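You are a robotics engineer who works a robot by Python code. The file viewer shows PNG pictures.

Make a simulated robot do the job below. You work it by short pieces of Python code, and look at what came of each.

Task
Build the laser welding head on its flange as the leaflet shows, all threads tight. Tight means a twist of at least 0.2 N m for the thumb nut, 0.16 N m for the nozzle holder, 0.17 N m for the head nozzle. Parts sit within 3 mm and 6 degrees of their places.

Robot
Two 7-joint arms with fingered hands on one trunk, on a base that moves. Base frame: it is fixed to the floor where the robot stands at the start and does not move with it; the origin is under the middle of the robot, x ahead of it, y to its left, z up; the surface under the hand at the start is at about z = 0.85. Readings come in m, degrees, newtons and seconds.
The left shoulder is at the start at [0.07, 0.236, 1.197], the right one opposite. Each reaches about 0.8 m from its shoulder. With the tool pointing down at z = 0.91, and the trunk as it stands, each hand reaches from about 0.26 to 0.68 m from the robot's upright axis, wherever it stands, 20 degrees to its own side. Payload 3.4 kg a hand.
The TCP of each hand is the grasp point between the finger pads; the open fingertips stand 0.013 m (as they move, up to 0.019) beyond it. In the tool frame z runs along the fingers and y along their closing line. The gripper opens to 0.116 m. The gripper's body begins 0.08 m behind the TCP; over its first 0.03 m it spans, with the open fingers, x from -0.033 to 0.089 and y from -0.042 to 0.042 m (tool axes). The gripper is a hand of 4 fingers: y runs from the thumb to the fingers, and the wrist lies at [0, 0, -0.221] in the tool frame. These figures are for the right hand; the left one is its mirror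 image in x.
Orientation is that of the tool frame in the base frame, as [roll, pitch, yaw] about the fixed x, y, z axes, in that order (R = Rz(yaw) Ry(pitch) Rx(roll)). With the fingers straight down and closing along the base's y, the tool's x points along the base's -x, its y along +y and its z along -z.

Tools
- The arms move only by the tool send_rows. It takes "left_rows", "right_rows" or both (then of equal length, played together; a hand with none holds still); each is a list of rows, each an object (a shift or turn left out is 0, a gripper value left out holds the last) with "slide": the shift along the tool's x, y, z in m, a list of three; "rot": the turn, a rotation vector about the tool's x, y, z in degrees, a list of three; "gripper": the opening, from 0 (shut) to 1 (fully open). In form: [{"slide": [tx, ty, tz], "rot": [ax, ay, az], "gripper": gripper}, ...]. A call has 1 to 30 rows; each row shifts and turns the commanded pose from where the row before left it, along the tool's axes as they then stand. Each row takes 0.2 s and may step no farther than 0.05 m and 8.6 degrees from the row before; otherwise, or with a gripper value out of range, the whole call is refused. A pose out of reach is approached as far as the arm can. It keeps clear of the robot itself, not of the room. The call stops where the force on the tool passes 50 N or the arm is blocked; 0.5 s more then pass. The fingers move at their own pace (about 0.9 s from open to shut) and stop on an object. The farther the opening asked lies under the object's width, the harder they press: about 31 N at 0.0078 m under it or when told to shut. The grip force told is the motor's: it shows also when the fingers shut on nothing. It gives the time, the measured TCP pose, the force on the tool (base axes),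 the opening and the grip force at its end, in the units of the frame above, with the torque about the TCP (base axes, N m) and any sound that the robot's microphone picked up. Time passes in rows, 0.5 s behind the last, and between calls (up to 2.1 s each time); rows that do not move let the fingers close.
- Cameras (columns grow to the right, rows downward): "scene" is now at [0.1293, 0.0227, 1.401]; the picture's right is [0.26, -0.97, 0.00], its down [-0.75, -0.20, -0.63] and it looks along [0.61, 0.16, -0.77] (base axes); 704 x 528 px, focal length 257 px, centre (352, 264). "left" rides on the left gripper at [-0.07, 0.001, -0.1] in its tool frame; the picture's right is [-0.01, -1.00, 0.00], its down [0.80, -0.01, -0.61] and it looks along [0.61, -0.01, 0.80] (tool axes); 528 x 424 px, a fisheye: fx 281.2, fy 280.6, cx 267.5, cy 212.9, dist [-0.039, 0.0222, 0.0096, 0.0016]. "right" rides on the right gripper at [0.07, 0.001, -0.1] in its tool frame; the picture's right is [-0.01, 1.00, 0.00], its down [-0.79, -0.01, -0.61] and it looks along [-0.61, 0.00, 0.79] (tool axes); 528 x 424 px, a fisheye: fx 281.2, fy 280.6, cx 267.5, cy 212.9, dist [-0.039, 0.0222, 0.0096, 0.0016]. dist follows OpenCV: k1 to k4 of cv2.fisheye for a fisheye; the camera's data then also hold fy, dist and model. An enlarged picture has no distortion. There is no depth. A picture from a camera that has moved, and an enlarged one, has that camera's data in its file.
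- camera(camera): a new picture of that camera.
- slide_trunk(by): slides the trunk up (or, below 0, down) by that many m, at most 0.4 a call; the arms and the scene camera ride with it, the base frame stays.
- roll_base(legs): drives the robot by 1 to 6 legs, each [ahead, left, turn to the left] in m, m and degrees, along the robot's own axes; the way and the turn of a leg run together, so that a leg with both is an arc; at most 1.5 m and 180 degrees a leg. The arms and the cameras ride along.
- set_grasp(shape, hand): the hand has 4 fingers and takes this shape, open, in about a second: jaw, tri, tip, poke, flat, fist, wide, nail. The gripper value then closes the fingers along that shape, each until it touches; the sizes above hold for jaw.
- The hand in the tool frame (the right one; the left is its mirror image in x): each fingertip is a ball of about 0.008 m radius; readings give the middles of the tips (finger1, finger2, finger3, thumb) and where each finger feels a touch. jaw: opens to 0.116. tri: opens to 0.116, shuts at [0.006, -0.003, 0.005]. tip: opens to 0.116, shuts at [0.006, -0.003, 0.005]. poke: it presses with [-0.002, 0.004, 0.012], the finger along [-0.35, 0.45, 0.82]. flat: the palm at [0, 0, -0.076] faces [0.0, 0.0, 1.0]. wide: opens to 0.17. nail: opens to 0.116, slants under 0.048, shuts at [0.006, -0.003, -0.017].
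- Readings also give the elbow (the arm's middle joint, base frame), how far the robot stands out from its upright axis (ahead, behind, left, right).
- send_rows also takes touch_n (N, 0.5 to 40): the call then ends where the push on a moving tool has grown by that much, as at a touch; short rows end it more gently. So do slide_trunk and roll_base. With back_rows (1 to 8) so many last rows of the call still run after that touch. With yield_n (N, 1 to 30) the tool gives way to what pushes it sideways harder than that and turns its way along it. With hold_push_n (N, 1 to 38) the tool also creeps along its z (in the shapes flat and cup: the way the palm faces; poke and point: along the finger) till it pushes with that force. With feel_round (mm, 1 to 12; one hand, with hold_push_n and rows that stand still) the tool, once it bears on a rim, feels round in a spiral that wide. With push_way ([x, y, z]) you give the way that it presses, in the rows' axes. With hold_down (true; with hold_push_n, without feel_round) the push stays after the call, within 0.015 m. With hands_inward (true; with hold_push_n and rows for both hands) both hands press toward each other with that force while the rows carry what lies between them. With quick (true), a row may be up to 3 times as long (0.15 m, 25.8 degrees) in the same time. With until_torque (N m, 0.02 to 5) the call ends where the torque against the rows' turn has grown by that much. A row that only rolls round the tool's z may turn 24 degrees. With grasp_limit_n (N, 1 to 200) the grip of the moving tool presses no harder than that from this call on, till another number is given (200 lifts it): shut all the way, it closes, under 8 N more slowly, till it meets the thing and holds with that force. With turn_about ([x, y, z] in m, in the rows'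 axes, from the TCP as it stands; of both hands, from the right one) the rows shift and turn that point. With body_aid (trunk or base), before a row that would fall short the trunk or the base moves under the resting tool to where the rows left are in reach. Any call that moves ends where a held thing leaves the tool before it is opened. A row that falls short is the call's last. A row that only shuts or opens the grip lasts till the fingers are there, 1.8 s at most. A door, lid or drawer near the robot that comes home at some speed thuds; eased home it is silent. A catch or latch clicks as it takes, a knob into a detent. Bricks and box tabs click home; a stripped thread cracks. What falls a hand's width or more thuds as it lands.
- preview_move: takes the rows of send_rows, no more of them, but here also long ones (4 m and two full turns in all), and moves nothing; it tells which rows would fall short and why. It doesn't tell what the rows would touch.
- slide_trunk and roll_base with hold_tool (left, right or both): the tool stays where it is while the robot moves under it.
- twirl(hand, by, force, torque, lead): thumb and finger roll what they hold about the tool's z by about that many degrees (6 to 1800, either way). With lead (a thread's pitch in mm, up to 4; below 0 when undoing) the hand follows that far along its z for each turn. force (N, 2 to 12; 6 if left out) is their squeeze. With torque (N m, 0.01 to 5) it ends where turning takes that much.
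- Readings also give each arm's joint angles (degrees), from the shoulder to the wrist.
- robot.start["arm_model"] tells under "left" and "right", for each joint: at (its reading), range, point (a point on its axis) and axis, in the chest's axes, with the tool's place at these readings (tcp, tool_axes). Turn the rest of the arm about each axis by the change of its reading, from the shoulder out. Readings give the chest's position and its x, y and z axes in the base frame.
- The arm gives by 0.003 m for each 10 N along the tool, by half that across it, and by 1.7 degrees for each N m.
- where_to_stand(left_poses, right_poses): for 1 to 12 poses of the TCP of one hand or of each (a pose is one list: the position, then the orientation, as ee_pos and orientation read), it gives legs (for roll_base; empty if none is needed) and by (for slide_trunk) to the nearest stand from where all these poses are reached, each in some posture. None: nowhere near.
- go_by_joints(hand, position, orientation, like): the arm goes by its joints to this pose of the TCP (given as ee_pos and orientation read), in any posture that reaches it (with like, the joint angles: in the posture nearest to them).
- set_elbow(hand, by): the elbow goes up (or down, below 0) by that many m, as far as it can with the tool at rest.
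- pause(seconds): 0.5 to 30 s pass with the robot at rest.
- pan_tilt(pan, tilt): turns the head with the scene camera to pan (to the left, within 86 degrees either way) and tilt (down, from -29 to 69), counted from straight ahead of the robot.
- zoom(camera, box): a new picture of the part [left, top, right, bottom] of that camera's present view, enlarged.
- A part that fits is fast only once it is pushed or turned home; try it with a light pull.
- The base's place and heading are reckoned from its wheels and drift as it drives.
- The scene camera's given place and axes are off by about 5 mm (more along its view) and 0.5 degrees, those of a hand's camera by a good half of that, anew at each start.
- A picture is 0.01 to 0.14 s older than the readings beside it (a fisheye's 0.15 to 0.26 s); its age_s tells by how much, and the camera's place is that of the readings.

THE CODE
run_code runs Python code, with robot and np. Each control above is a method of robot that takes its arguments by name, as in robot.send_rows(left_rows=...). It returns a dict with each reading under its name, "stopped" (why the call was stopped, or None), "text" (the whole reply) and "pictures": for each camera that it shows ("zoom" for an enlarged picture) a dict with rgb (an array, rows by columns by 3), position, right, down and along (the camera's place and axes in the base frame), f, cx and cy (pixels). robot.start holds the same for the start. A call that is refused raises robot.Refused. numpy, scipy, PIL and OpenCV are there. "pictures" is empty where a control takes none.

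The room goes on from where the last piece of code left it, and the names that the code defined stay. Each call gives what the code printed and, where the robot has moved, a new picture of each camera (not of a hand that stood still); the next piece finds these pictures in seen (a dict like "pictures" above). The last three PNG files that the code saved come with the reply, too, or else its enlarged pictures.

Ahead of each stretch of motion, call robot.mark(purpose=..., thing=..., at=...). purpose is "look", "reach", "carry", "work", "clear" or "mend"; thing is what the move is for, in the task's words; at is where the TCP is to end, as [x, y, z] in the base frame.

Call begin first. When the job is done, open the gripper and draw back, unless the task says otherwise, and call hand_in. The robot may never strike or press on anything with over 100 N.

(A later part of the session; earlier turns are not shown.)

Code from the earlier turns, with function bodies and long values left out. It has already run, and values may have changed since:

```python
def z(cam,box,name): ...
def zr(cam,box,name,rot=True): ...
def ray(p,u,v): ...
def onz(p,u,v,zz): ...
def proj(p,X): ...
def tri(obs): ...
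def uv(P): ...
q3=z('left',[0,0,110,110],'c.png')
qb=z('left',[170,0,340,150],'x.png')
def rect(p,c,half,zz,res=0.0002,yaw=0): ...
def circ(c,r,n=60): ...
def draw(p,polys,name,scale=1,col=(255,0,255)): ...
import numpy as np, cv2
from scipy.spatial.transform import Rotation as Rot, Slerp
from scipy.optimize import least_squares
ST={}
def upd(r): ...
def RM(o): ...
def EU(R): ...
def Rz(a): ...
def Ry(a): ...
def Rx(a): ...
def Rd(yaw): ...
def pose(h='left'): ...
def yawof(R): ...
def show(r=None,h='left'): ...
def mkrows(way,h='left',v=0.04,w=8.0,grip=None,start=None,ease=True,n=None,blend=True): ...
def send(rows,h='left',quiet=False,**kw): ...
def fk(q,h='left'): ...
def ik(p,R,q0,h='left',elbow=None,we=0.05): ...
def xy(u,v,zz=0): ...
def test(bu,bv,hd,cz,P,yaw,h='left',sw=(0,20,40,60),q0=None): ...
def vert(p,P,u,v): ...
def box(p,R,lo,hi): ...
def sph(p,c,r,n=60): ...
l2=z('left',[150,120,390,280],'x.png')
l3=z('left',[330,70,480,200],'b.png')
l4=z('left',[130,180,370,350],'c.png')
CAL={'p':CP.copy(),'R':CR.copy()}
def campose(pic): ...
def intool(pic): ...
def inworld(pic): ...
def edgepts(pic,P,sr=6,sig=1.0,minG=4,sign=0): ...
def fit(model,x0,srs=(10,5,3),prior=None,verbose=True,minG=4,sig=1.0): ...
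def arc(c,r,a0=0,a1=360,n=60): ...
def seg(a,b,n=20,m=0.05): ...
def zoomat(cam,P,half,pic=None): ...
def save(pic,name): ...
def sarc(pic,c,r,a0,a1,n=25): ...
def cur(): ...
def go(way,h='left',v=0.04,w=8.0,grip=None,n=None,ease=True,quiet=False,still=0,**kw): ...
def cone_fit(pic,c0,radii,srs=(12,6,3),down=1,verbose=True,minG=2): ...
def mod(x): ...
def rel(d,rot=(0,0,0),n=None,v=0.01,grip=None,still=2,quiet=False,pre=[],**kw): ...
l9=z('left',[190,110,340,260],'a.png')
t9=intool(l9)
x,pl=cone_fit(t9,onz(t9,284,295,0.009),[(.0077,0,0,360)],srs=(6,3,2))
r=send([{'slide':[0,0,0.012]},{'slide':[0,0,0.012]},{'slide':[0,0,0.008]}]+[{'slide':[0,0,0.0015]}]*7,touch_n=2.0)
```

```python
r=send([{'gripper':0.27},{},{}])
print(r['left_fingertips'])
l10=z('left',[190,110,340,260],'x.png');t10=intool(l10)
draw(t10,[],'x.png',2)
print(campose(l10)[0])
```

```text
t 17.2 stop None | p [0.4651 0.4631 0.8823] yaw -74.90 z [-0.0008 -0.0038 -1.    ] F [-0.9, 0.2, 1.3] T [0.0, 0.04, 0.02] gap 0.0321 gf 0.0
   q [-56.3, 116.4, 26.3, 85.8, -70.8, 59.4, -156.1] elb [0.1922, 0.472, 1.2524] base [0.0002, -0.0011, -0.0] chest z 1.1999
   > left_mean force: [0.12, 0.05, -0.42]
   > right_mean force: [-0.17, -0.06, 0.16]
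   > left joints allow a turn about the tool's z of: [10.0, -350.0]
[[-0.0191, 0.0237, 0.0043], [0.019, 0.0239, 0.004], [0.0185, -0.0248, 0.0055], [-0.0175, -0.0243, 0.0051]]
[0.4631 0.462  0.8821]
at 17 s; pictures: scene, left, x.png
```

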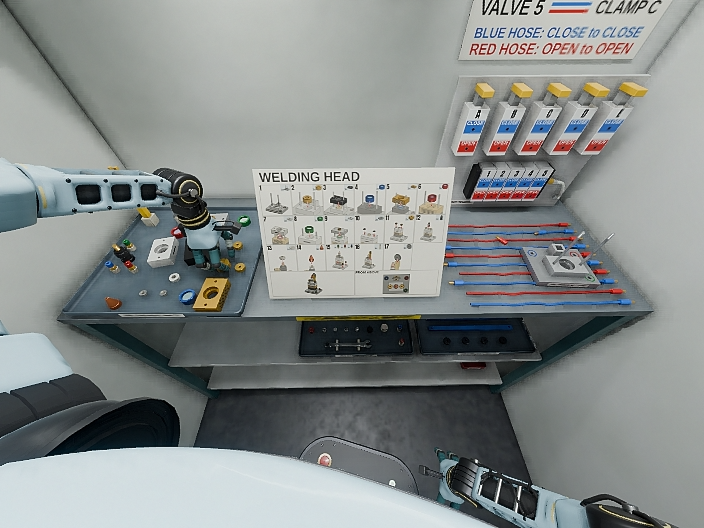

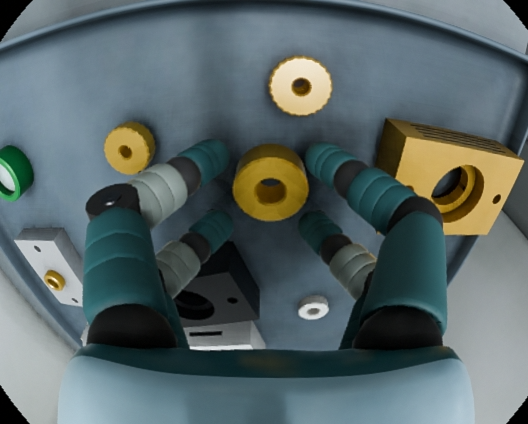

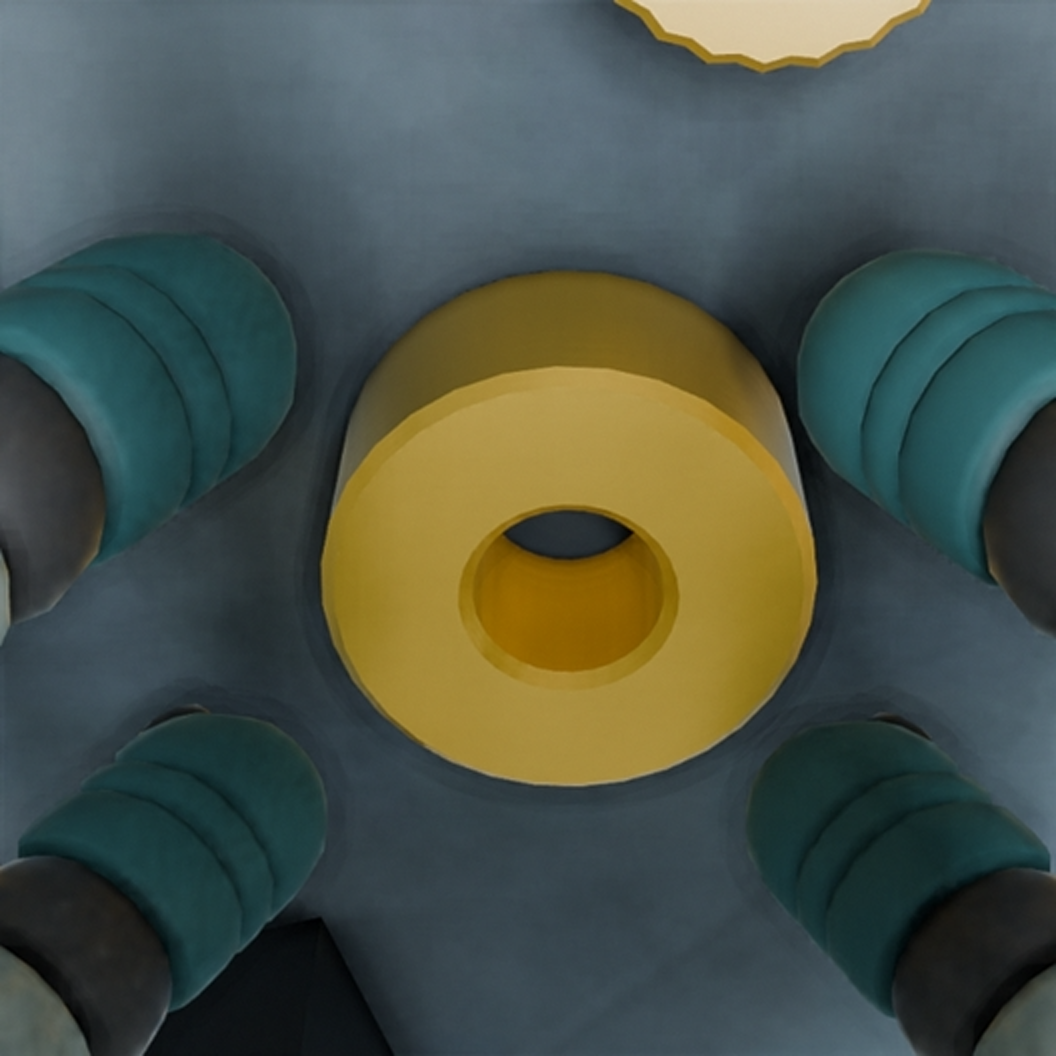

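```python
x,pl=cone_fit(t10,onz(t10,284.5,298,0.007),[(.0077,0,0,360),(.0173,.0009,0,360)],srs=(3,2,2))
pc,Rc=campose(l10);print(pc+Rc@x)
la=z('left',[370,100,528,250],'a.png');lb=z('left',[0,100,180,320],'b.png');lc=z('left',[190,40,360,350],'c.png')
```

```text
fit [-0.0009 -0.0017  0.0054] n 120 of 120 inl 0.97 med 0.22 px
[0.4616 0.4607 0.8767]
at 17 s; pictures: a.png, b.png, c.png
```

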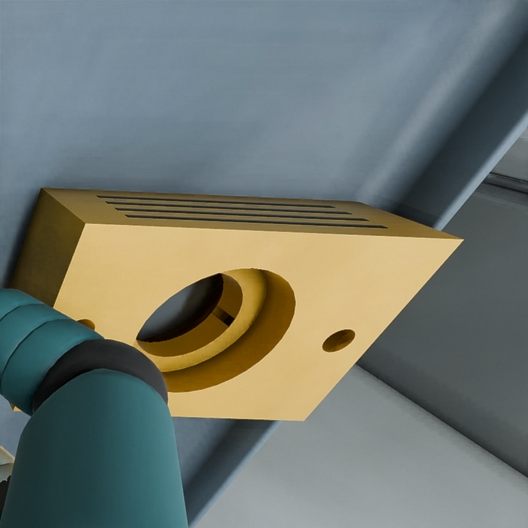

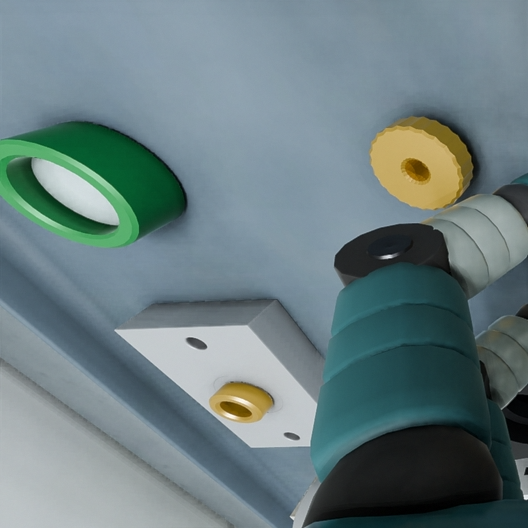

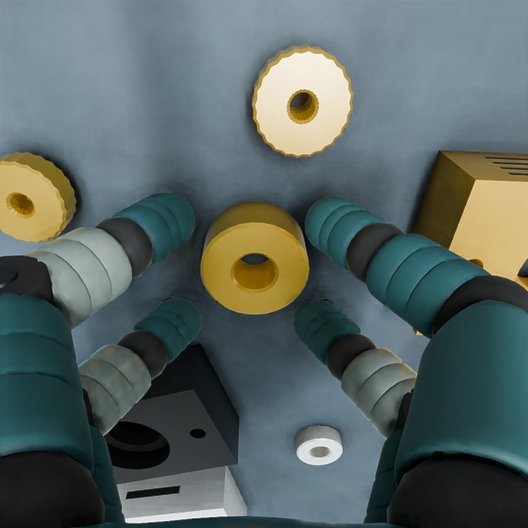

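```python
F={
'gh2':[(la,339,340.5),(l3,318,332),(qb,340.5,414.5)],
'gc2':[(la,84,223),(l3,78,217),(qb,369,222)],
'gc2b':[(la,42,188),(l3,55,197.5)],
'gc3':[(la,463,239.5),(l3,403,233),(qb,397,420)],
'gc4':[(la,304,420.5),(l3,303,417),(qb,292,443)],
'bh':[(lc,198,433.5),(l4,247,180),(qb,41,64)],
'cer':[(lc,319.5,450.5),(l4,373,218),(qb,37,266)],
'bcb':[(lc,199,343.5),(l4,250,92),(qb,125,50)],
'nut2':[(lb,416,170),(l2,23,68.5)],
'gh1':[(l3,86,322),(qb,312,263)],
'wh2':[(l4,269.5,311),(q3,444.5,422.5)],
'wh1':[(l4,155,326),(q3,371,324)],
'toph':[(lb,196.5,343.5),(q3,0,0)][:1],
}
F.pop('toph')
for k,o in F.items():
    print(k,tri([(inworld(a),u,v) for a,u,v in o[:2]]))
def ba(F,pp=0.0007):
    keys=list(F);X0=np.array([tri([(inworld(a),u,v) for a,u,v in F[k]])[0] for k in keys])
    poses=sorted({tuple(a['position']) for k in keys for a,u,v in F[k]})
    def f(y):
        dp=y[:3];dr=y[3:6];D=y[6:6+3*len(poses)].reshape(-1,3);X=y[6+3*len(poses):].reshape(-1,3);e=[]
        for k,P in zip(keys,X):
            for a,u,v in F[k]:
                p,R=campose(a);p=p+D[poses.index(tuple(a['position']))];q=dict(a);q['position']=p+R@(CAL['p']+dp)
                q['right'],q['down'],q['along']=(R@Rot.from_rotvec(dr).as_matrix()@CAL['R']).T
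                e.append((proj(q,P)[0]-[u,v])/0.8)
        return np.concatenate(e+[dp/0.001,dr/0.005,D.ravel()/pp])
    s=least_squares(f,np.concatenate([np.zeros(6+3*len(poses)),X0.ravel()]),loss='soft_l1',x_scale='jac')
    y=s.x;print('dp',y[:3],'dr deg',np.degrees(y[3:6]),'rms',np.sqrt((s.fun**2).mean()));print(np.array(poses),y[6:6+3*len(poses)].reshape(-1,3))
    return y,dict(zip(keys,y[6+3*len(poses):].reshape(-1,3)))
y,XX=ba(F)
for k,v in XX.items(): print(k,v)
print(np.linalg.norm(XX['gh1']-XX['gh2']),np.linalg.norm(XX['wh1']-XX['wh2']),np.linalg.norm(XX['gc2']-XX['gc3']),np.linalg.norm(XX['gc4']-XX['gc3']))
```

```text
gh2 (array([0.3312, 0.4239, 0.8782]), [0.0004, 0.0004])
gc2 (array([0.4104, 0.4155, 0.8734]), [0.0006, 0.0006])
gc2b (array([0.4087, 0.4159, 0.8441]), [0.0005, 0.0005])
gc3 (array([0.3283, 0.3952, 0.8777]), [0.0001, 0.0001])
gc4 (array([0.3174, 0.4483, 0.8793]), [0.0005, 0.0005])
bh (array([0.4622, 0.5425, 0.881 ]), [0.001, 0.001])
cer (array([0.3935, 0.5686, 0.8611]), [0.0009, 0.0009])
bcb (array([0.4694, 0.5152, 0.8553]), [0.0015, 0.0015])
nut2 (array([0.5307, 0.4563, 0.8769]), [0.0008, 0.0008])
gh1 (array([0.4003, 0.4372, 0.8853]), [0.0004, 0.0004])
wh2 (array([0.4322, 0.6287, 0.8829]), [0.0009, 0.0009])
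wh1 (array([0.4896, 0.6593, 0.8827]), [0.0009, 0.0009])
dp [ 0.0003  0.0003 -0.    ] dr deg [-0.2079 -0.0124  0.0205] rms 0.40773323044906
[[0.4303 0.4412 1.2188]
 [0.4758 0.3947 1.0461]
 [0.4823 0.395  0.9823]] [[-0.0002 -0.     -0.0001]
 [ 0.0013  0.0002  0.0002]
 [-0.0006 -0.0001 -0.0001]]
gh2 [0.3354 0.4238 0.8804]
gc2 [0.4148 0.4149 0.8798]
gc2b [0.4137 0.4152 0.8529]
gc3 [0.333  0.3956 0.8804]
gc4 [0.321  0.4479 0.8809]
bh [0.4633 0.5434 0.8806]
cer [0.3956 0.5672 0.8625]
bcb [0.4704 0.5161 0.8548]
nut2 [0.5344 0.4598 0.8707]
gh1 [0.3997 0.439  0.88  ]
wh2 [0.4329 0.6321 0.8809]
wh1 [0.4908 0.6623 0.8814]
0.06608339332640703 0.06532838128610828 0.08408009256051013 0.0536016355628996
at 17 s; pictures: none, as the robot has not moved
```

```python
CAL['p']=CAL['p']+y[:3];CAL['R']=Rot.from_rotvec(y[3:6]).as_matrix()@CAL['R']
def blockmodel(pic,x,parts,L=0.084,W=0.054,H=0.026,rp=0.018,rh=0.0036,hs=0.033,up=1):
    c=np.array(x[:3]);a=np.radians(x[3]);ex=np.array([np.cos(a),np.sin(a),0]);ey=np.array([-ex[1],ex[0],0]);out=[]
    for k in parts:
        if k=='p': out.append((pic,arc(c,rp)))
        if k=='h+': out.append((pic,arc(c+hs*ex,rh,n=24)))
        if k=='h-': out.append((pic,arc(c-hs*ex,rh,n=24)))
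        if k=='x+': out.append((pic,seg(c+ex*L/2-ey*W/2,c+ex*L/2+ey*W/2)))
        if k=='x-': out.append((pic,seg(c-ex*L/2-ey*W/2,c-ex*L/2+ey*W/2)))
        if k=='y+': out.append((pic,seg(c-ex*L/2+ey*W/2,c+ex*L/2+ey*W/2,30)))
        if k=='y-': out.append((pic,seg(c-ex*L/2-ey*W/2,c+ex*L/2-ey*W/2,30)))
    return out
ALL=['p','h+','h-','x+','x-','y+','y-']
w3=inworld(l3);g=(onz(w3,86,322,.8805)+onz(w3,318,332,.8805))/2
mod=lambda x:blockmodel(w3,x,ALL,L=x[4],W=x[5],rp=x[6],rh=x[7])
x=fit(mod,[*g,13.5,.084,.054,.018,.0036],srs=(6,3,2));draw(w3,[m[1] for m in mod(x)],'a.png',2)
w0=inworld(qb);g=(onz(w0,312,263,.8805)+onz(w0,340.5,414.5,.8805))/2
mod=lambda x:blockmodel(w0,x,ALL,L=x[4],W=x[5],rp=x[6],rh=x[7])
x=fit(mod,[*g,13.5,.084,.054,.018,.0036],srs=(4,3,2))
for zt in (0.872,0.874):
  c=onz(w0,252,73,zt)
  fit(lambda x:[(w0,arc([x[0],x[1],zt],x[2]))],[c[0],c[1],.017],srs=(2,2))
  c=onz(inworld(l10),284.5,298,zt);w10=inworld(l10)
  fit(lambda x:[(w10,arc([x[0],x[1],zt-.001],x[2]))],[c[0],c[1],.0173*(0.9834-zt)/(0.9834-0.8767)],srs=(3,2))
```

```text
fit [ 0.3665  0.4313  0.8805 13.2029  0.0842  0.0541  0.0183  0.0034] n 194 of 208 inl 0.97 med 0.02 px
fit [ 0.3678  0.4315  0.8813 13.3145  0.0842  0.0541  0.0183  0.0033] n 208 of 208 inl 1.00 med 0.01 px
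fit [0.4617 0.4636 0.0171] n 60 of 60 inl 1.00 med 0.06 px
fit [0.4613 0.4641 0.0181] n 60 of 60 inl 0.97 med 0.15 px
fit [0.4616 0.4635 0.017 ] n 60 of 60 inl 1.00 med 0.09 px
fit [0.4617 0.4629 0.0177] n 60 of 60 inl 0.97 med 0.16 px
at 17 s; pictures: a.png
```

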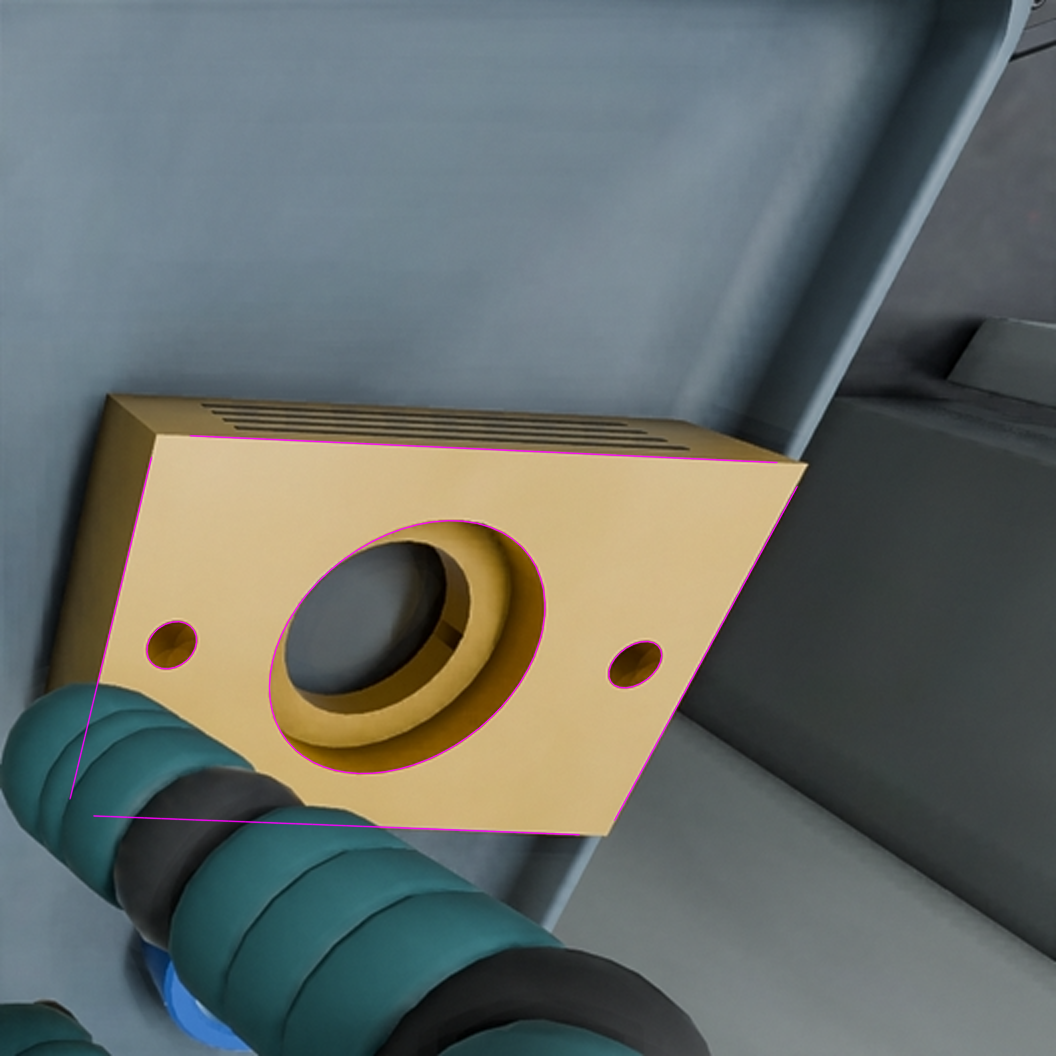

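```python
t10=intool(l10)
RING=[(.0080,0,0,360),(.0180,.001,0,360)]
x,pl=cone_fit(t10,onz(t10,284.5,298,0.0098),RING,srs=(3,2,2))
robot.mark(purpose='mend',thing='brass ring (step 2)',at=[0.462,0.463,0.872])
dz=x[2]-0.0003
r=send([{'slide':[x[0],x[1],dz*0.5]},{'slide':[0,0,dz*0.5]},{},{'gripper':0.0},{},{}],grasp_limit_n=10)
print(r['left_fingertips'])
l11=z('left',[190,120,340,270],'a.png');t11=intool(l11)
```

```text
fit [ 0.0022 -0.0011  0.0096] n 120 of 120 inl 0.98 med 0.07 px
t 19.5 stop None | p [0.464  0.465  0.8736] yaw -74.90 z [-0.0008 -0.0038 -1.    ] F [-0.9, -0.2, 0.4] T [0.04, 0.01, -0.01] gap 0.0145 gf 10.1
   q [-58.1, 116.7, 26.3, 85.0, -70.4, 58.0, -156.8] elb [0.1965, 0.4762, 1.2479] base [0.0002, -0.0011, -0.0] chest z 1.1999
   > left_mean force: [-0.05, -0.02, 0.07]
   > left_touch: [[-0.0151, 0.0096, 0.0045], [0.0155, 0.0108, 0.003], [0.0149, -0.0101, 0.0039], [-0.0149, -0.0083, 0.004]]
   > right_mean force: [0.03, 0.05, 0.08]
   > left joints allow a turn about the tool's z of: [10.0, -350.0]
[[-0.0187, 0.0145, 0.0039], [0.019, 0.0159, 0.0037], [0.0191, -0.0145, 0.0042], [-0.0189, -0.0118, 0.0046]]
at 20 s; pictures: scene, left, a.png
```

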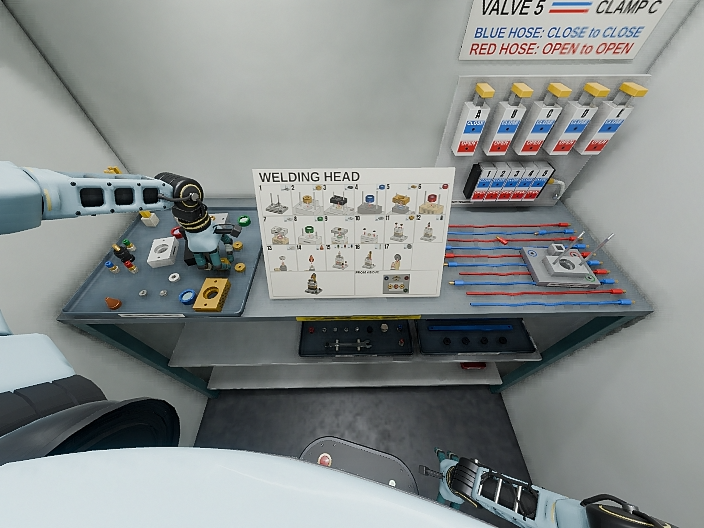

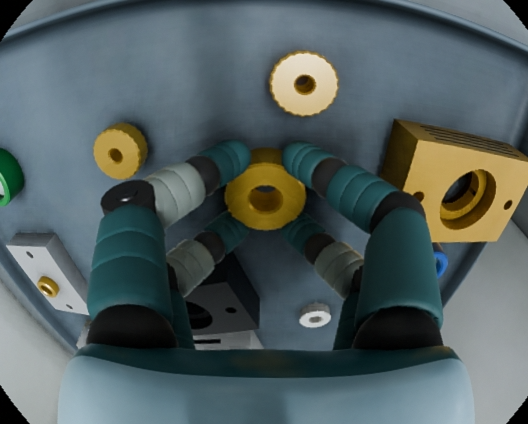

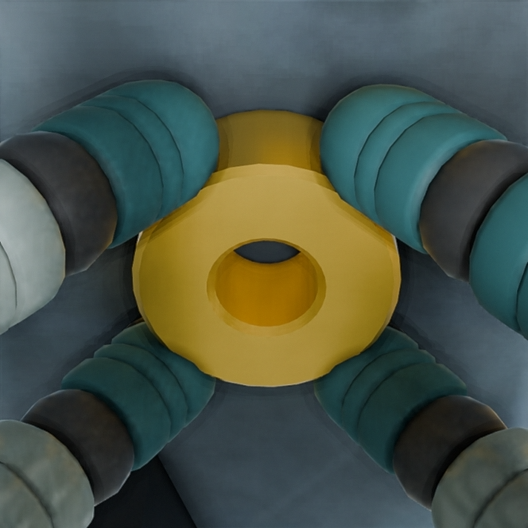

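```python
robot.mark(purpose='carry',thing='brass ring (step 2)',at=[0.42,0.18,1.09])
r=upd(robot.slide_trunk(by=0.05));show(r)
p,R=cur()
r=go([([0.45,0.44,1.02],Rd(-75)),([0.42,0.18,1.09],Rd(-70))],v=0.04)
print(ST['right_ee_pos'],ST['right_joint angles'])
q0=np.array(ST['right_joint angles']);q1=np.array([-14,-1,0,43,0,-29,0.])
for s in np.linspace(0,1,6):
    a,b,pts=fk(q0+s*(q1-q0),'right');print(round(s,1),a+ST['chest position'],pts[3],EU(b))
```

```text
t 20.7 stop None | p [0.465  0.4653 0.9228] yaw -75.00 z [-0.0008 -0.0038 -1.    ] F [0.7, 0.7, -2.1] T [0.0, 0.01, 0.0] gap 0.0144 gf 9.7
   q [-58.3, 116.8, 26.5, 85.0, -70.4, 57.9, -156.7] elb [0.1968, 0.4751, 1.2966] base [0.0002, -0.0011, -0.0] chest z 1.2487
   > left_touch: [[-0.0147, 0.0103, 0.0046], [0.0158, 0.0112, 0.0045], [0.0159, -0.0101, 0.0038], [-0.0148, -0.0083, 0.0037]]
t 24.1 stop None | p [0.4195 0.1793 1.0885] yaw -70.20 z [-0.0001  0.0055 -1.    ] F [0.7, -0.1, -1.0] T [0.0, 0.01, -0.01] gap 0.0142 gf 10.0
   q [-41.0, 138.8, 45.7, 115.6, -60.6, 70.6, -105.2] elb [0.2291, 0.401, 1.3969] base [0.0002, -0.0011, -0.0] chest z 1.2484
   > left_touch: [[-0.0151, 0.0105, 0.005], [0.0148, 0.0108, 0.0047], [0.015, -0.0098, 0.0047], [-0.015, -0.0081, 0.0042]]
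   > left joints allow a turn about the tool's z of: [70.0, -280.0]
   cam-pose [0.4195 0.179  1.0887] yaw -70.25 z [-0.     0.008 -1.   ]
[0.181, -0.236, 0.4924] [15.0, 26.8, -97.6, 51.1, 27.2, -25.0, 71.7]
0.0 [ 0.1824 -0.2367  0.4926] [ 0.1307 -0.3358 -0.2494] [179.5509  -0.3176  90.2765]
0.2 [ 0.2276 -0.1751  0.4996] [ 0.1161 -0.3108 -0.261 ] [174.4917  -5.1497  92.9432]
0.4 [ 0.258  -0.1516  0.5057] [ 0.0988 -0.2882 -0.2688] [170.9893  -6.6549  93.7242]
0.6 [ 0.2622 -0.1606  0.5029] [ 0.0787 -0.2681 -0.2734] [170.3836  -5.721   92.9062]
0.8 [ 0.23   -0.19    0.4905] [ 0.0556 -0.25   -0.2747] [173.3255  -3.447   91.2868]
1.0 [ 0.1555 -0.2239  0.4754] [ 0.0295 -0.233  -0.2726] [179.8715  -1.0705  89.7555]
at 24 s; pictures: scene, right, left
```

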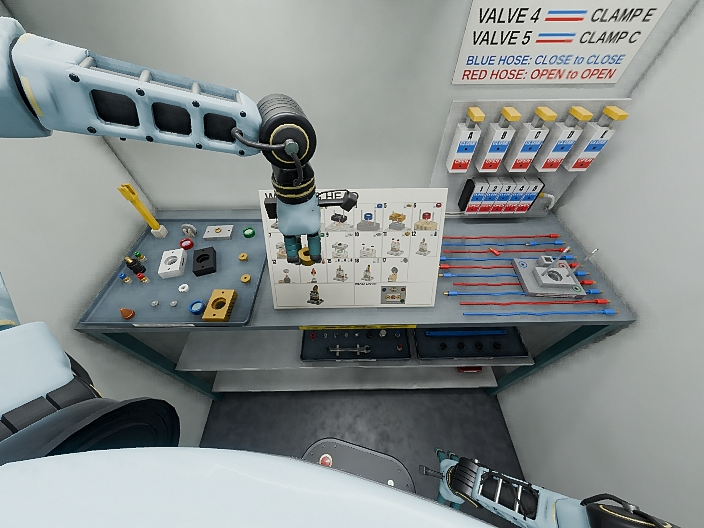

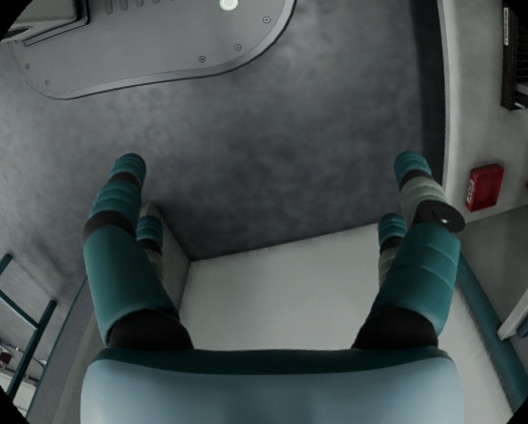

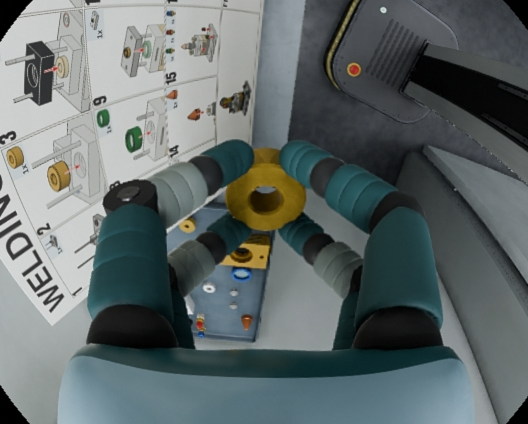

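```python
robot.mark(purpose='clear',thing='idle right arm, tucked for the side step',at=[0.16,-0.222,0.485])
r=upd(robot.go_by_joints(hand='right',position=[0.16,-0.222,0.485],orientation=[180,0,90],like=[-14,-1,0,45,0,-31,0.]))
show(r,'right');print(r['stands out'])
def chest():
    return np.array(ST['chest position']),np.array(ST['chest axes']).T
def solve(P,R,sw,B=None,Rb=None,q0=(50,20,60,70,-90,90,-50.)):
    if B is None: B,Rb=chest()
    p=Rb.T@(np.array(P)-B);R=Rb.T@R
    S=np.array([0.067,0.234,0]);W=p-R[:,2]*0.221
    d=np.linalg.norm(W-S);n=(W-S)/d
    a=(0.275**2-0.305**2+d*d)/(2*d); rr=np.sqrt(max(0.275**2-a*a,0))
    out=np.cross([0,0,1],n);out/=np.linalg.norm(out);dn=np.cross(n,out)
    if dn[2]>0: dn=-dn
    E=S+a*n+rr*(out*np.cos(np.radians(sw))+dn*np.sin(np.radians(sw)))
    q,e,ea,pts=ik(p,R,np.array(q0,float),'left',E,we=0.3)
    return q,e,ea,Rb@pts[3]+B,d
B=xy(0.075,-0.37,1.248);Rb=Rz(-10)
q0=np.array(ST['left_joint angles'])
for sw in (0,20):
    q1,e,ea,E,d=solve([0.66,-0.39,1.09],Rd(-80),sw,B,Rb,q0=(80,15,-80,80,-90,95,-90));print(np.round(q1),e,ea,d)
    for s in np.linspace(0,1,9):
        a,b,pts=fk(q0+s*(q1-q0));print(round(s,2),uv(Rb@a+B),'z',(Rb@b)[:,2],'elbow',uv(Rb@pts[3]+B))
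```

```text
t 26.9 stop None | p [ 0.1602 -0.221   0.4862] yaw -89.90 z [-0.      0.0035 -1.    ] F [-0.7, 0.0, 0.0] T [0.01, 0.02, 0.02] gap 0.1158 gf 0.0
   q [-16.1, -0.7, -1.8, 48.4, -1.8, -32.2, 2.9] elb [0.0214, -0.232, 0.979] base [0.0002, -0.0011, -0.0] chest z 1.2493
   > left_touch: [[-0.0151, 0.0107, 0.0036], [0.0148, 0.0111, 0.0035], [0.0153, -0.01, 0.0041], [-0.0149, -0.0091, 0.0039]]
[0.479, 0.263, 0.476, 0.289]
[ 96.  18. -86.  82. -85.  96. -96.] 1.3886139349421062e-07 4.393813762393468e-05 0.47505652718617736
0.0 [ 0.5265 -0.3834  1.0901] z [ 0.0052  0.0091 -1.    ] elbow [ 0.4483 -0.104   1.4012]
0.12 [ 0.6066 -0.2865  1.1303] z [ 0.1146 -0.0445 -0.9924] elbow [ 0.4083 -0.0248  1.3881]
0.25 [ 0.636  -0.2102  1.1295] z [ 0.1564 -0.1663 -0.9736] elbow [0.3786 0.0303 1.3382]
0.38 [ 0.641  -0.1915  1.0937] z [ 0.1421 -0.3376 -0.9305] elbow [0.3733 0.0503 1.2688]
0.5 [ 0.6367 -0.2389  1.0542] z [ 0.065  -0.498  -0.8647] elbow [0.3958 0.0321 1.2042]
0.62 [ 0.6212 -0.3302  1.0373] z [-0.0658 -0.5718 -0.8178] elbow [ 0.4373 -0.0193  1.1667]
0.75 [ 0.5905 -0.4286  1.0456] z [-0.1867 -0.506  -0.8421] elbow [ 0.4807 -0.0924  1.1691]
0.88 [ 0.5547 -0.5045  1.0653] z [-0.1904 -0.2984 -0.9353] elbow [ 0.5068 -0.1725  1.2104]
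1.0 [ 0.5366 -0.5475  1.09  ] z [ 0.  0. -1.] elbow [ 0.5017 -0.2467  1.2771]
[  82.   15.  -68.   82. -101.  108.  -97.] 2.6172497747867875e-07 7.96908496748456e-05 0.47505652718617736
0.0 [ 0.5265 -0.3834  1.0901] z [ 0.0052  0.0091 -1.    ] elbow [ 0.4483 -0.104   1.4012]
0.12 [ 0.608  -0.2861  1.1305] z [ 0.1199 -0.0197 -0.9926] elbow [ 0.4116 -0.0257  1.385 ]
0.25 [ 0.639  -0.2034  1.1302] z [ 0.1556 -0.1043 -0.9823] elbow [0.3829 0.0289 1.3345]
0.38 [ 0.6442 -0.1724  1.0926] z [ 0.1333 -0.2418 -0.9611] elbow [0.3751 0.0496 1.2644]
0.5 [ 0.6406 -0.2059  1.0462] z [ 0.0592 -0.3855 -0.9208] elbow [0.3921 0.033  1.1959]
0.62 [ 0.6299 -0.2889  1.0199] z [-0.0558 -0.4649 -0.8836] elbow [ 0.4279 -0.0176  1.1495]
0.75 [ 0.6068 -0.3905  1.0244] z [-0.1621 -0.4241 -0.891 ] elbow [ 0.4686 -0.092   1.1388]
0.88 [ 0.5721 -0.4816  1.0517] z [-0.1694 -0.2538 -0.9523] elbow [ 0.4969 -0.1769  1.1657]
1.0 [ 0.5366 -0.5475  1.09  ] z [ 0.  0. -1.] elbow [ 0.4986 -0.259   1.2209]
at 27 s; pictures: scene, right
```

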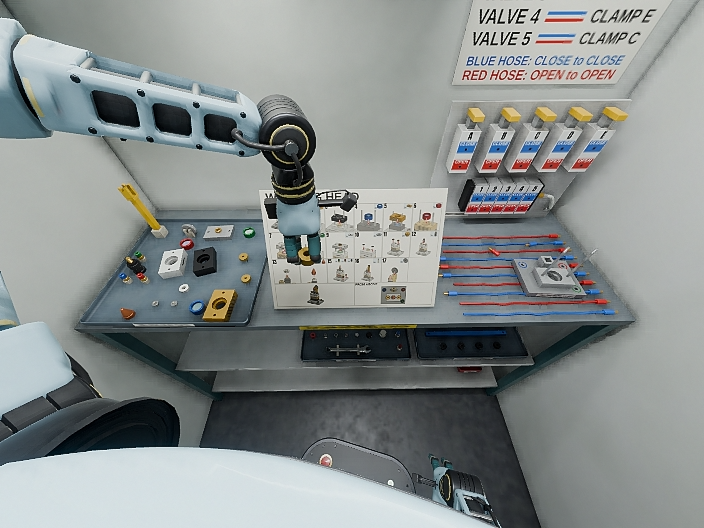

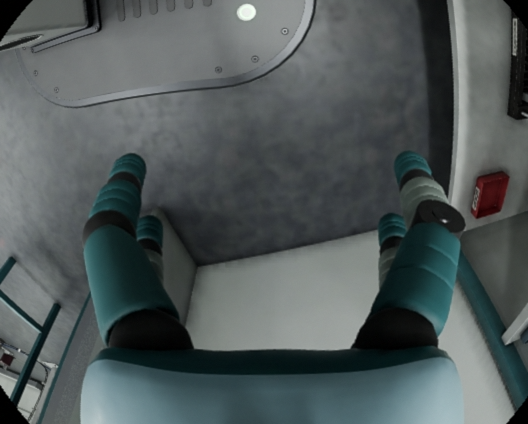

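```python
HP=np.array([[x_,y_,z_] for x_ in (-.033,.033) for y_,z_ in ((-.03,.02),(.03,.02),(-.06,-.04),(.06,-.04),(-.045,-.1),(.045,-.1))]+[[-.09,y_,z_] for y_ in (-.02,.02) for z_ in (-.08,-.12)]+[[.06,0,-.12]])
def leafclear(p,R):
    P=np.array([uv(p+R@h) for h in HP])
    a=np.array([0.475,0.85]);b=np.array([0.635,1.107]);t=np.clip((P[:,[0,2]]-a)@(b-a)/((b-a)@(b-a)),0,1)
    d=np.linalg.norm(P[:,[0,2]]-(a+t[:,None]*(b-a)),axis=1)
    behind=((P[:,0]-0.475)>(P[:,2]-0.85)*0.6226)&(P[:,2]<1.107)
    d[behind]=0
    dv=np.maximum(0,np.maximum(P[:,1]-0.197,-0.234-P[:,1]))
    return np.hypot(d,dv).min()
B,Rb=chest();q0=np.array(ST['left_joint angles'])
for tgt,sw in (([0.42,0.16,1.09],10),([0.42,0.16,1.09],25)):
    q1,e,ea,E,d=solve(tgt,Rd(-70),sw,q0=(80,15,-80,80,-90,95,-90));print(np.round(q1),e,ea,d)
    for s in np.linspace(0,1,9):
        a,b,pts=fk(q0+s*(q1-q0));print(round(s,2),uv(Rb@a+B),'z',(Rb@b)[:,2],'elbow',uv(Rb@pts[3]+B),'clear %.3f'%leafclear(Rb@a+B,Rb@b))
```

```text
[ 84.  47. -72. 114. -88. 104. -94.] 2.982447853401013e-07 9.225107555007718e-05 0.3646935134120636
0.0 [0.4487 0.0661 1.0907] z [ 0.0021  0.0094 -1.    ] elbow [0.3236 0.3277 1.402 ] clear 0.111
0.12 [0.4876 0.1612 1.1219] z [ 0.075   0.0417 -0.9963] elbow [0.2764 0.3856 1.3996] clear 0.089
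0.25 [0.4926 0.2314 1.1292] z [ 0.1     0.0001 -0.995 ] elbow [0.2371 0.4313 1.3699] clear 0.089
0.38 [0.4842 0.2618 1.113 ] z [ 0.0991 -0.0984 -0.9902] elbow [0.2167 0.4596 1.3213] clear 0.101
0.5 [0.4763 0.2498 1.0879] z [ 0.0753 -0.2144 -0.9739] elbow [0.2206 0.4677 1.2673] clear 0.089
0.62 [0.4713 0.205  1.0697] z [ 0.0265 -0.2973 -0.9544] elbow [0.2477 0.4553 1.2226] clear 0.073
0.75 [0.465  0.1448 1.066 ] z [-0.0313 -0.3015 -0.953 ] elbow [0.2904 0.4253 1.1994] clear 0.078
0.88 [0.4554 0.0873 1.0745] z [-0.0564 -0.2012 -0.9779] elbow [0.3365 0.3823 1.2044] clear 0.094
1.0 [0.4471 0.0458 1.09  ] z [ 0.  0. -1.] elbow [0.3733 0.3322 1.2374] clear 0.112
[ 69.  42. -55. 114. -97. 115. -94.] 3.5837459348898272e-06 0.0012422707776432594 0.3646935134120636
0.0 [0.4487 0.0661 1.0907] z [ 0.0021  0.0094 -1.    ] elbow [0.3236 0.3277 1.402 ] clear 0.111
0.12 [0.4862 0.1598 1.1202] z [ 0.0669  0.0493 -0.9966] elbow [0.2802 0.3861 1.395 ] clear 0.090
0.25 [0.491  0.2313 1.1264] z [ 0.0807  0.0242 -0.9965] elbow [0.2437 0.4317 1.3628] clear 0.089
0.38 [0.4819 0.2664 1.1098] z [ 0.0674 -0.054  -0.9963] elbow [0.2236 0.4594 1.3125] clear 0.104
0.5 [0.4728 0.2614 1.0833] z [ 0.0363 -0.1523 -0.9877] elbow [0.2253 0.4665 1.2558] clear 0.095
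0.62 [0.4677 0.2231 1.0624] z [-0.0093 -0.2268 -0.9739] elbow [0.2487 0.4523 1.2055] clear 0.073
0.75 [0.4639 0.1649 1.0566] z [-0.0553 -0.237  -0.97  ] elbow [0.2881 0.4192 1.1733] clear 0.073
0.88 [0.4574 0.1019 1.0672] z [-0.0668 -0.1602 -0.9848] elbow [0.3336 0.3712 1.1664] clear 0.088
1.0 [0.4471 0.0458 1.09  ] z [ 0. -0. -1.] elbow [0.3738 0.3139 1.1863] clear 0.112
at 27 s; pictures: none, as the robot has not moved
```

```python
robot.mark(purpose='carry',thing='brass ring (step 2)',at=[0.60,-0.25,1.09])
r=upd(robot.go_by_joints(hand='left',position=[0.42,0.16,1.09],orientation=EU(Rd(-70)).tolist(),like=[80,45,-66,114,-91,107,-94]));show(r)
if r['left_joint angles'][1]<90 and not r['stopped']:
    r=upd(robot.roll_base(legs=[[0.185,-0.33,-10]]));show(r);print(r['stands out'],uv([*r['robot x, y, heading'][:2],0]))
    r=upd(robot.pan_tilt(pan=0,tilt=50));show(r)
```

```text
Traceback (most recent call last):
  File "code39", line 2, in <module>
    r=upd(robot.go_by_joints(hand='left',position=[0.42,0.16,1.09],orientation=EU(Rd(-70)).tolist(),like=[80,45,-66,114,-91,107,-94]));show(r)
          ~~~~~~~~~~~~~~~~~~^^^^^^^^^^^^^^^^^^^^^^^^^^^^^^^^^^^^^^^^^^^^^^^^^^^^^^^^^^^^^^^^^^^^^^^^^^^^^^^^^^^^^^^^^^^^^^^^^^^^^^^^^
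Refused: it found no way there; nothing moved
at 27 s; pictures: scene
```

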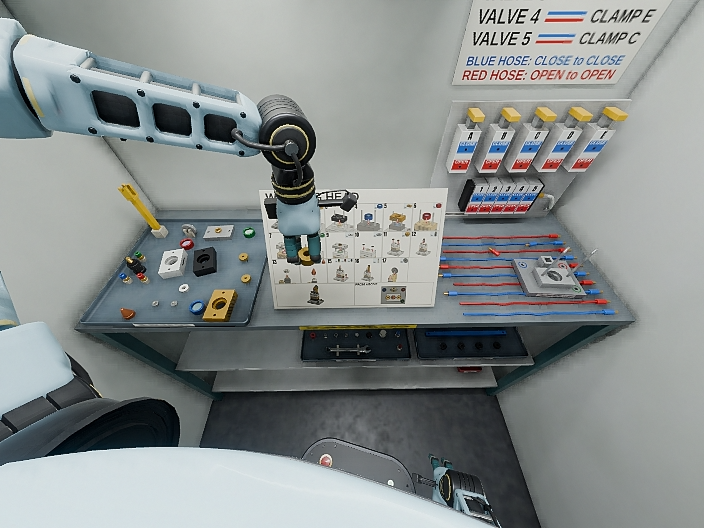

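```python
p0=np.array(ST['left_ee_pos'])
for tgt,sw in (([0.40,0.24,1.09],10),([0.38,0.24,1.09],10),([0.40,0.22,1.09],15),([0.38,0.28,1.09],15)):
    q1,e,ea,E,d=solve(tgt,Rd(-70),sw,q0=(80,15,-80,80,-90,95,-90))
    dev=[];cl=[];zm=[]
    for s in np.linspace(0,1,21):
        a,b,pts=fk(q0+s*(q1-q0));P=Rb@a+B;t=np.clip((P-p0)@(tgt-p0)/((tgt-p0)@(tgt-p0)),0,1);dev.append(np.linalg.norm(P-p0-t*(tgt-p0)));cl.append(leafclear(P,Rb@b));zm.append(P[2])
    c2=min(leafclear(np.array([.19*s,-.33*s,0])+Rz(-10*s)@tgt,Rd(-70-10*s)) for s in np.linspace(0,1,21))
    print(tgt,np.round(q1),'dev %.3f clear %.3f zmin %.3f drive clear %.3f'%(max(dev),min(cl),min(zm),c2))
```

```text
[0.4, 0.24, 1.09] [  80.   64.  -67.  121.  -87.  104. -104.] dev 0.147 clear 0.093 zmin 1.077 drive clear 0.026
[0.38, 0.24, 1.09] [  78.   66.  -64.  125.  -86.  104. -102.] dev 0.138 clear 0.096 zmin 1.080 drive clear 0.040
[0.4, 0.22, 1.09] [  73.   58.  -59.  120.  -90.  108. -100.] dev 0.161 clear 0.092 zmin 1.074 drive clear 0.036
[0.38, 0.28, 1.09] [  61.   70.  -47.  125.  -89.  109. -109.] dev 0.105 clear 0.097 zmin 1.084 drive clear 0.019
at 27 s; pictures: none, as the robot has not moved
```

```python
robot.mark(purpose='carry',thing='brass ring (step 2)',at=[0.60,-0.19,1.09])
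r=upd(robot.go_by_joints(hand='left',position=[0.385,0.225,1.095],orientation=EU(Rd(-70)).tolist(),like=[76,60,-61,124,-88,106,-100]));show(r)
if r['left_joint angles'][1]<90 and not r['stopped']:
    r=upd(robot.roll_base(legs=[[0.185,-0.33,-10]]));show(r);print(r['stands out'],uv([*r['robot x, y, heading'][:2],0]))
    r=upd(robot.pan_tilt(pan=0,tilt=50));show(r)
```

```text
Traceback (most recent call last):
  File "code41", line 2, in <module>
    r=upd(robot.go_by_joints(hand='left',position=[0.385,0.225,1.095],orientation=EU(Rd(-70)).tolist(),like=[76,60,-61,124,-88,106,-100]));show(r)
          ~~~~~~~~~~~~~~~~~~^^^^^^^^^^^^^^^^^^^^^^^^^^^^^^^^^^^^^^^^^^^^^^^^^^^^^^^^^^^^^^^^^^^^^^^^^^^^^^^^^^^^^^^^^^^^^^^^^^^^^^^^^^^^^
Refused: it found no way there; nothing moved
at 27 s; pictures: scene
```

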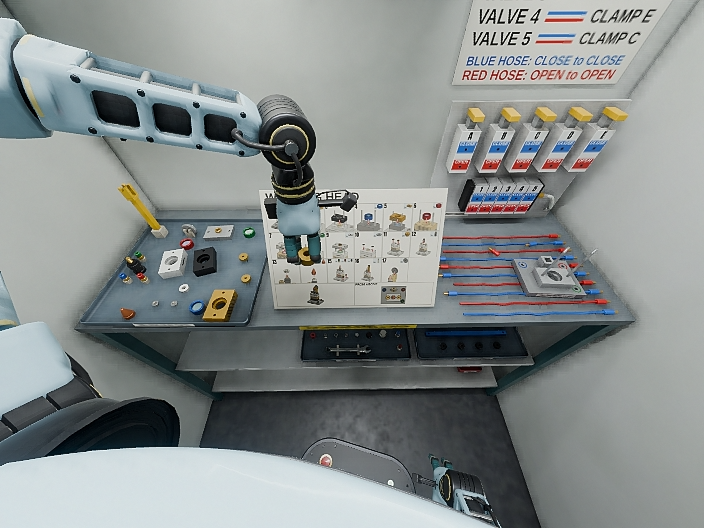

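```python
for tgt,sw in (([0.38,0.33,1.09],15),([0.37,0.36,1.09],15),([0.36,0.40,1.09],15),([0.38,0.30,1.09],20),([0.42,0.36,1.09],15),([0.42,0.42,1.09],15)):
    q1,e,ea,E,d=solve(tgt,Rd(-70),sw,q0=(40,60,-30,110,-90,100,-110))
    dev=[];cl=[];zm=[];tl=[]
    for s in np.linspace(0,1,21):
        a,b,pts=fk(q0+s*(q1-q0));P=Rb@a+B;t=np.clip((P-p0)@(tgt-p0)/((tgt-p0)@(tgt-p0)),0,1);dev.append(np.linalg.norm(P-p0-t*(tgt-p0)));cl.append(leafclear(P,Rb@b));zm.append(P[2]);tl.append(np.degrees(np.arccos(-b[2,2])))
    print(tgt,np.round(q1),'dev %.3f clear %.3f zmin %.3f tilt %.1f'%(max(dev),min(cl),min(zm),max(tl)),E)
r=robot.preview_move(left_rows=mkrows([([0.52,0.0,1.09],Rd(-70))]));print(r['text'])
r=robot.preview_move(left_rows=mkrows([([0.52,0.0,1.0],Rd(-70))]));print(r['text'])
```

```text
code42:5: RuntimeWarning: invalid value encountered in arccos
  a,b,pts=fk(q0+s*(q1-q0));P=Rb@a+B;t=np.clip((P-p0)@(tgt-p0)/((tgt-p0)@(tgt-p0)),0,1);dev.append(np.linalg.norm(P-p0-t*(tgt-p0)));cl.append(leafclear(P,Rb@b));zm.append(P[2]);tl.append(np.degrees(np.arccos(-b[2,2])))
[0.38, 0.33, 1.09] [  48.   76.  -33.  122.  -89.  108. -119.] dev 0.069 clear 0.097 zmin 1.089 tilt 7.6 [0.1444 0.4975 1.215 ]
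[0.37, 0.36, 1.09] [  28.   80.  -12.  122.  -89.  108. -125.] dev 0.051 clear 0.098 zmin 1.090 tilt 7.4 [0.119  0.5035 1.2151]
[0.36, 0.4, 1.09] [  -7.   81.   23.  120.  -90.  108. -133.] dev 0.045 clear 0.100 zmin 1.090 tilt 5.6 [0.0912 0.5074 1.216 ]
[0.38, 0.3, 1.09] [  48.   69.  -32.  124.  -91.  113. -113.] dev 0.087 clear 0.098 zmin 1.086 tilt 6.8 [0.1684 0.4857 1.1946]
[0.42, 0.36, 1.09] [  60.   74.  -45.  110.  -92.  108. -127.] dev 0.082 clear 0.069 zmin 1.088 tilt 9.1 [0.1612 0.4927 1.2204]
[0.42, 0.42, 1.09] [  51.   78.  -36.  104.  -93.  107. -139.] dev 0.065 clear 0.084 zmin 1.090 tilt 10.5 [0.1393 0.4999 1.2235]
left hand would fall short: row 4, 5, 6, 7, 8 (row 4: joint 1, 2 at its end (1 is at the shoulder); short by 0.02 m and 0.0 degrees; another posture of the arm reaches the last pose; with body_aid the robot looks for a place from which the rows are in reach)
left fingertips at the last pose, as now bent (base frame): [[0.539, -0.014, 1.086], [0.527, 0.023, 1.086], [0.5, 0.013, 1.086], [0.514, -0.023, 1.086]]
left hand would fall short: row 4, 5, 6, 7, 8 (row 4: joint 1, 2 at its end (1 is at the shoulder); short by 0.027 m and 0.0 degrees; another posture of the arm reaches the last pose; with body_aid the robot looks for a place from which the rows are in reach)
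left fingertips at the last pose, as now bent (base frame): [[0.539, -0.014, 0.996], [0.528, 0.022, 0.996], [0.5, 0.013, 0.996], [0.514, -0.023, 0.996]]
at 27 s; pictures: scene
```

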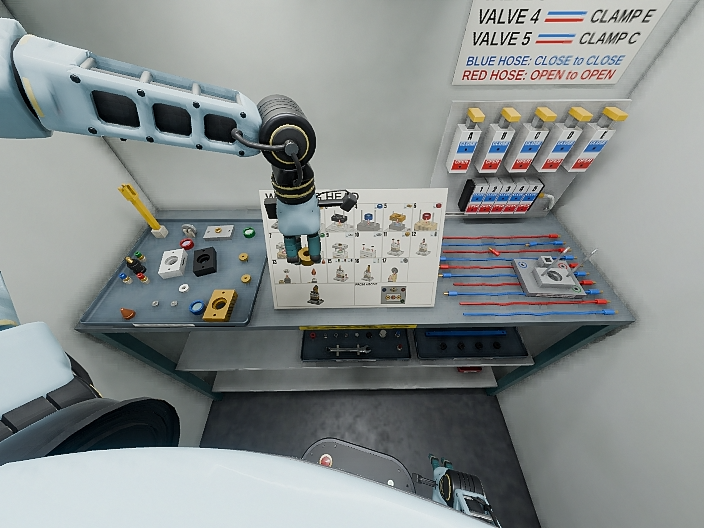

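```python
robot.mark(purpose='mend',thing='left arm posture, carrying the brass ring',at=[0.38,0.33,1.09])
for tgt,like in (([0.38,0.31,1.09],[48,71,-32,123,-90,111,-115]),([0.37,0.36,1.09],[28,80,-12,122,-89,108,-125])):
    try:
        r=upd(robot.go_by_joints(hand='left',position=tgt,orientation=[float(k) for k in EU(Rd(-70))],like=like));show(r);break
    except robot.Refused as e: print(tgt,e,EU(Rd(-70)))
```

```text
t 30.8 stop None | p [0.3795 0.3107 1.09  ] yaw -69.90 z [ 0.0002 -0.0055 -1.    ] F [-0.4, 0.8, -1.2] T [-0.02, 0.0, 0.03] gap 0.0144 gf 9.9
   q [49.8, 72.4, -33.1, 123.7, -89.4, 111.0, -114.2] elb [0.159, 0.4936, 1.2035] base [0.0002, -0.0011, -0.0] chest z 1.2473
   > left_touch: [[-0.0156, 0.0091, 0.0049], [0.0146, 0.0108, 0.0028], [0.0148, -0.0099, 0.0047], [-0.0148, -0.0093, 0.0038]]
at 31 s; pictures: scene, left
```

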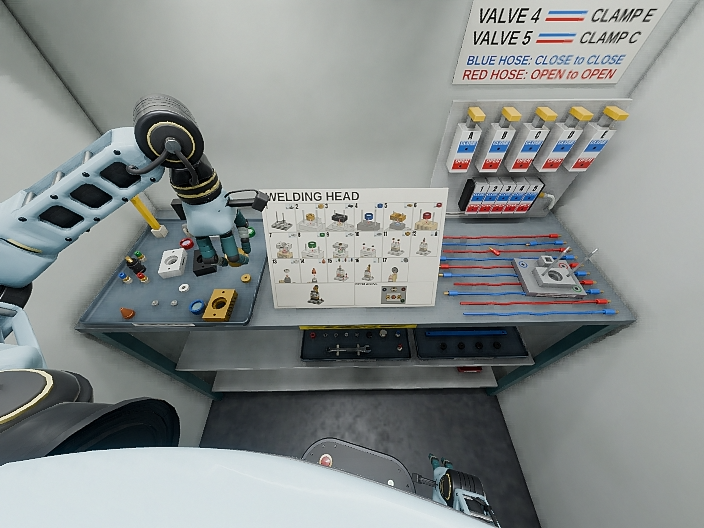

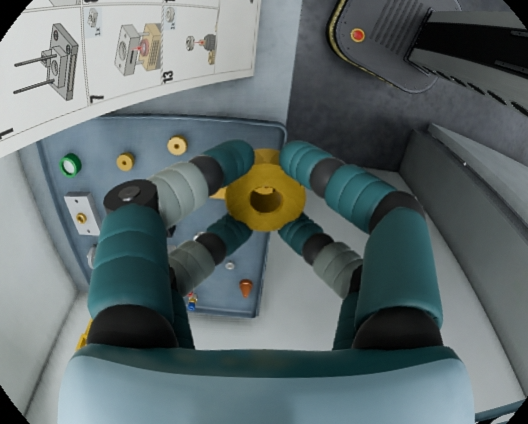

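```python
robot.mark(purpose='carry',thing='brass ring (step 2)',at=[0.62,-0.31,1.09])
r=go([([0.44,0.10,1.09],Rd(-70))],v=0.04)
if r['left_joint angles'][1]<90 and not r['stopped']:
    r=upd(robot.roll_base(legs=[[0.185,-0.33,-10]]));show(r);print(r['stands out'],uv([*r['robot x, y, heading'][:2],0]))
    r=upd(robot.pan_tilt(pan=0,tilt=50));show(r)
```

```text
t 34.0 stop None | p [0.4411 0.1009 1.0899] yaw -70.30 z [ 0.0022 -0.0011 -1.    ] F [0.7, -0.1, -0.7] T [-0.01, -0.01, -0.02] gap 0.014 gf 9.8
   q [88.5, 35.1, -77.4, 105.2, -88.3, 101.6, -90.2] elb [0.311, 0.3717, 1.2493] base [0.0002, -0.0011, -0.0] chest z 1.2501
   > left_touch: [[-0.0144, 0.0095, 0.0036], [0.0154, 0.0111, 0.002], [0.0151, -0.0098, 0.004], [-0.015, -0.0092, 0.0039]]
   > left joints allow a turn about the tool's z of: [80.0, -260.0]
   cam-pose [0.4401 0.1005 1.0906] yaw -70.33 z [ 0.0019 -0.0026 -1.    ]
t 37.3 stop None | p [ 0.6027 -0.3237  1.0899] yaw -81.00 z [ 0.0009  0.0054 -1.    ] F [0.3, -0.9, -1.3] T [-0.01, 0.03, 0.0] gap 0.014 gf 10.4
   q [88.6, 34.8, -77.5, 105.0, -88.3, 101.9, -90.1] elb [0.5283, -0.0358, 1.25] base [0.1505, -0.3373, -10.7] chest z 1.2511
   > left_touch: [[-0.015, 0.0089, 0.0041], [0.0156, 0.0112, 0.003], [0.0152, -0.0107, 0.0042], [-0.0151, -0.0092, 0.0028]]
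[0.501, 0.263, 0.435, 0.29] [ 0.0581 -0.3648  0.    ]
t 38.5 stop None | p [ 0.6025 -0.3235  1.09  ] yaw -81.20 z [-0.0011  0.0069 -1.    ] F [0.1, 0.9, -0.7] T [-0.01, 0.01, 0.04] gap 0.014 gf 10.3
   q [88.6, 34.8, -77.5, 105.0, -88.3, 101.9, -90.1] elb [0.5283, -0.0358, 1.25] base [0.1505, -0.3373, -10.7] chest z 1.2511
   > left_touch: [[-0.0153, 0.0091, 0.0039], [0.0152, 0.0114, 0.0024], [0.0153, -0.0102, 0.004], [-0.0147, -0.0092, 0.0044]]
at 38 s; pictures: scene, right, left
```

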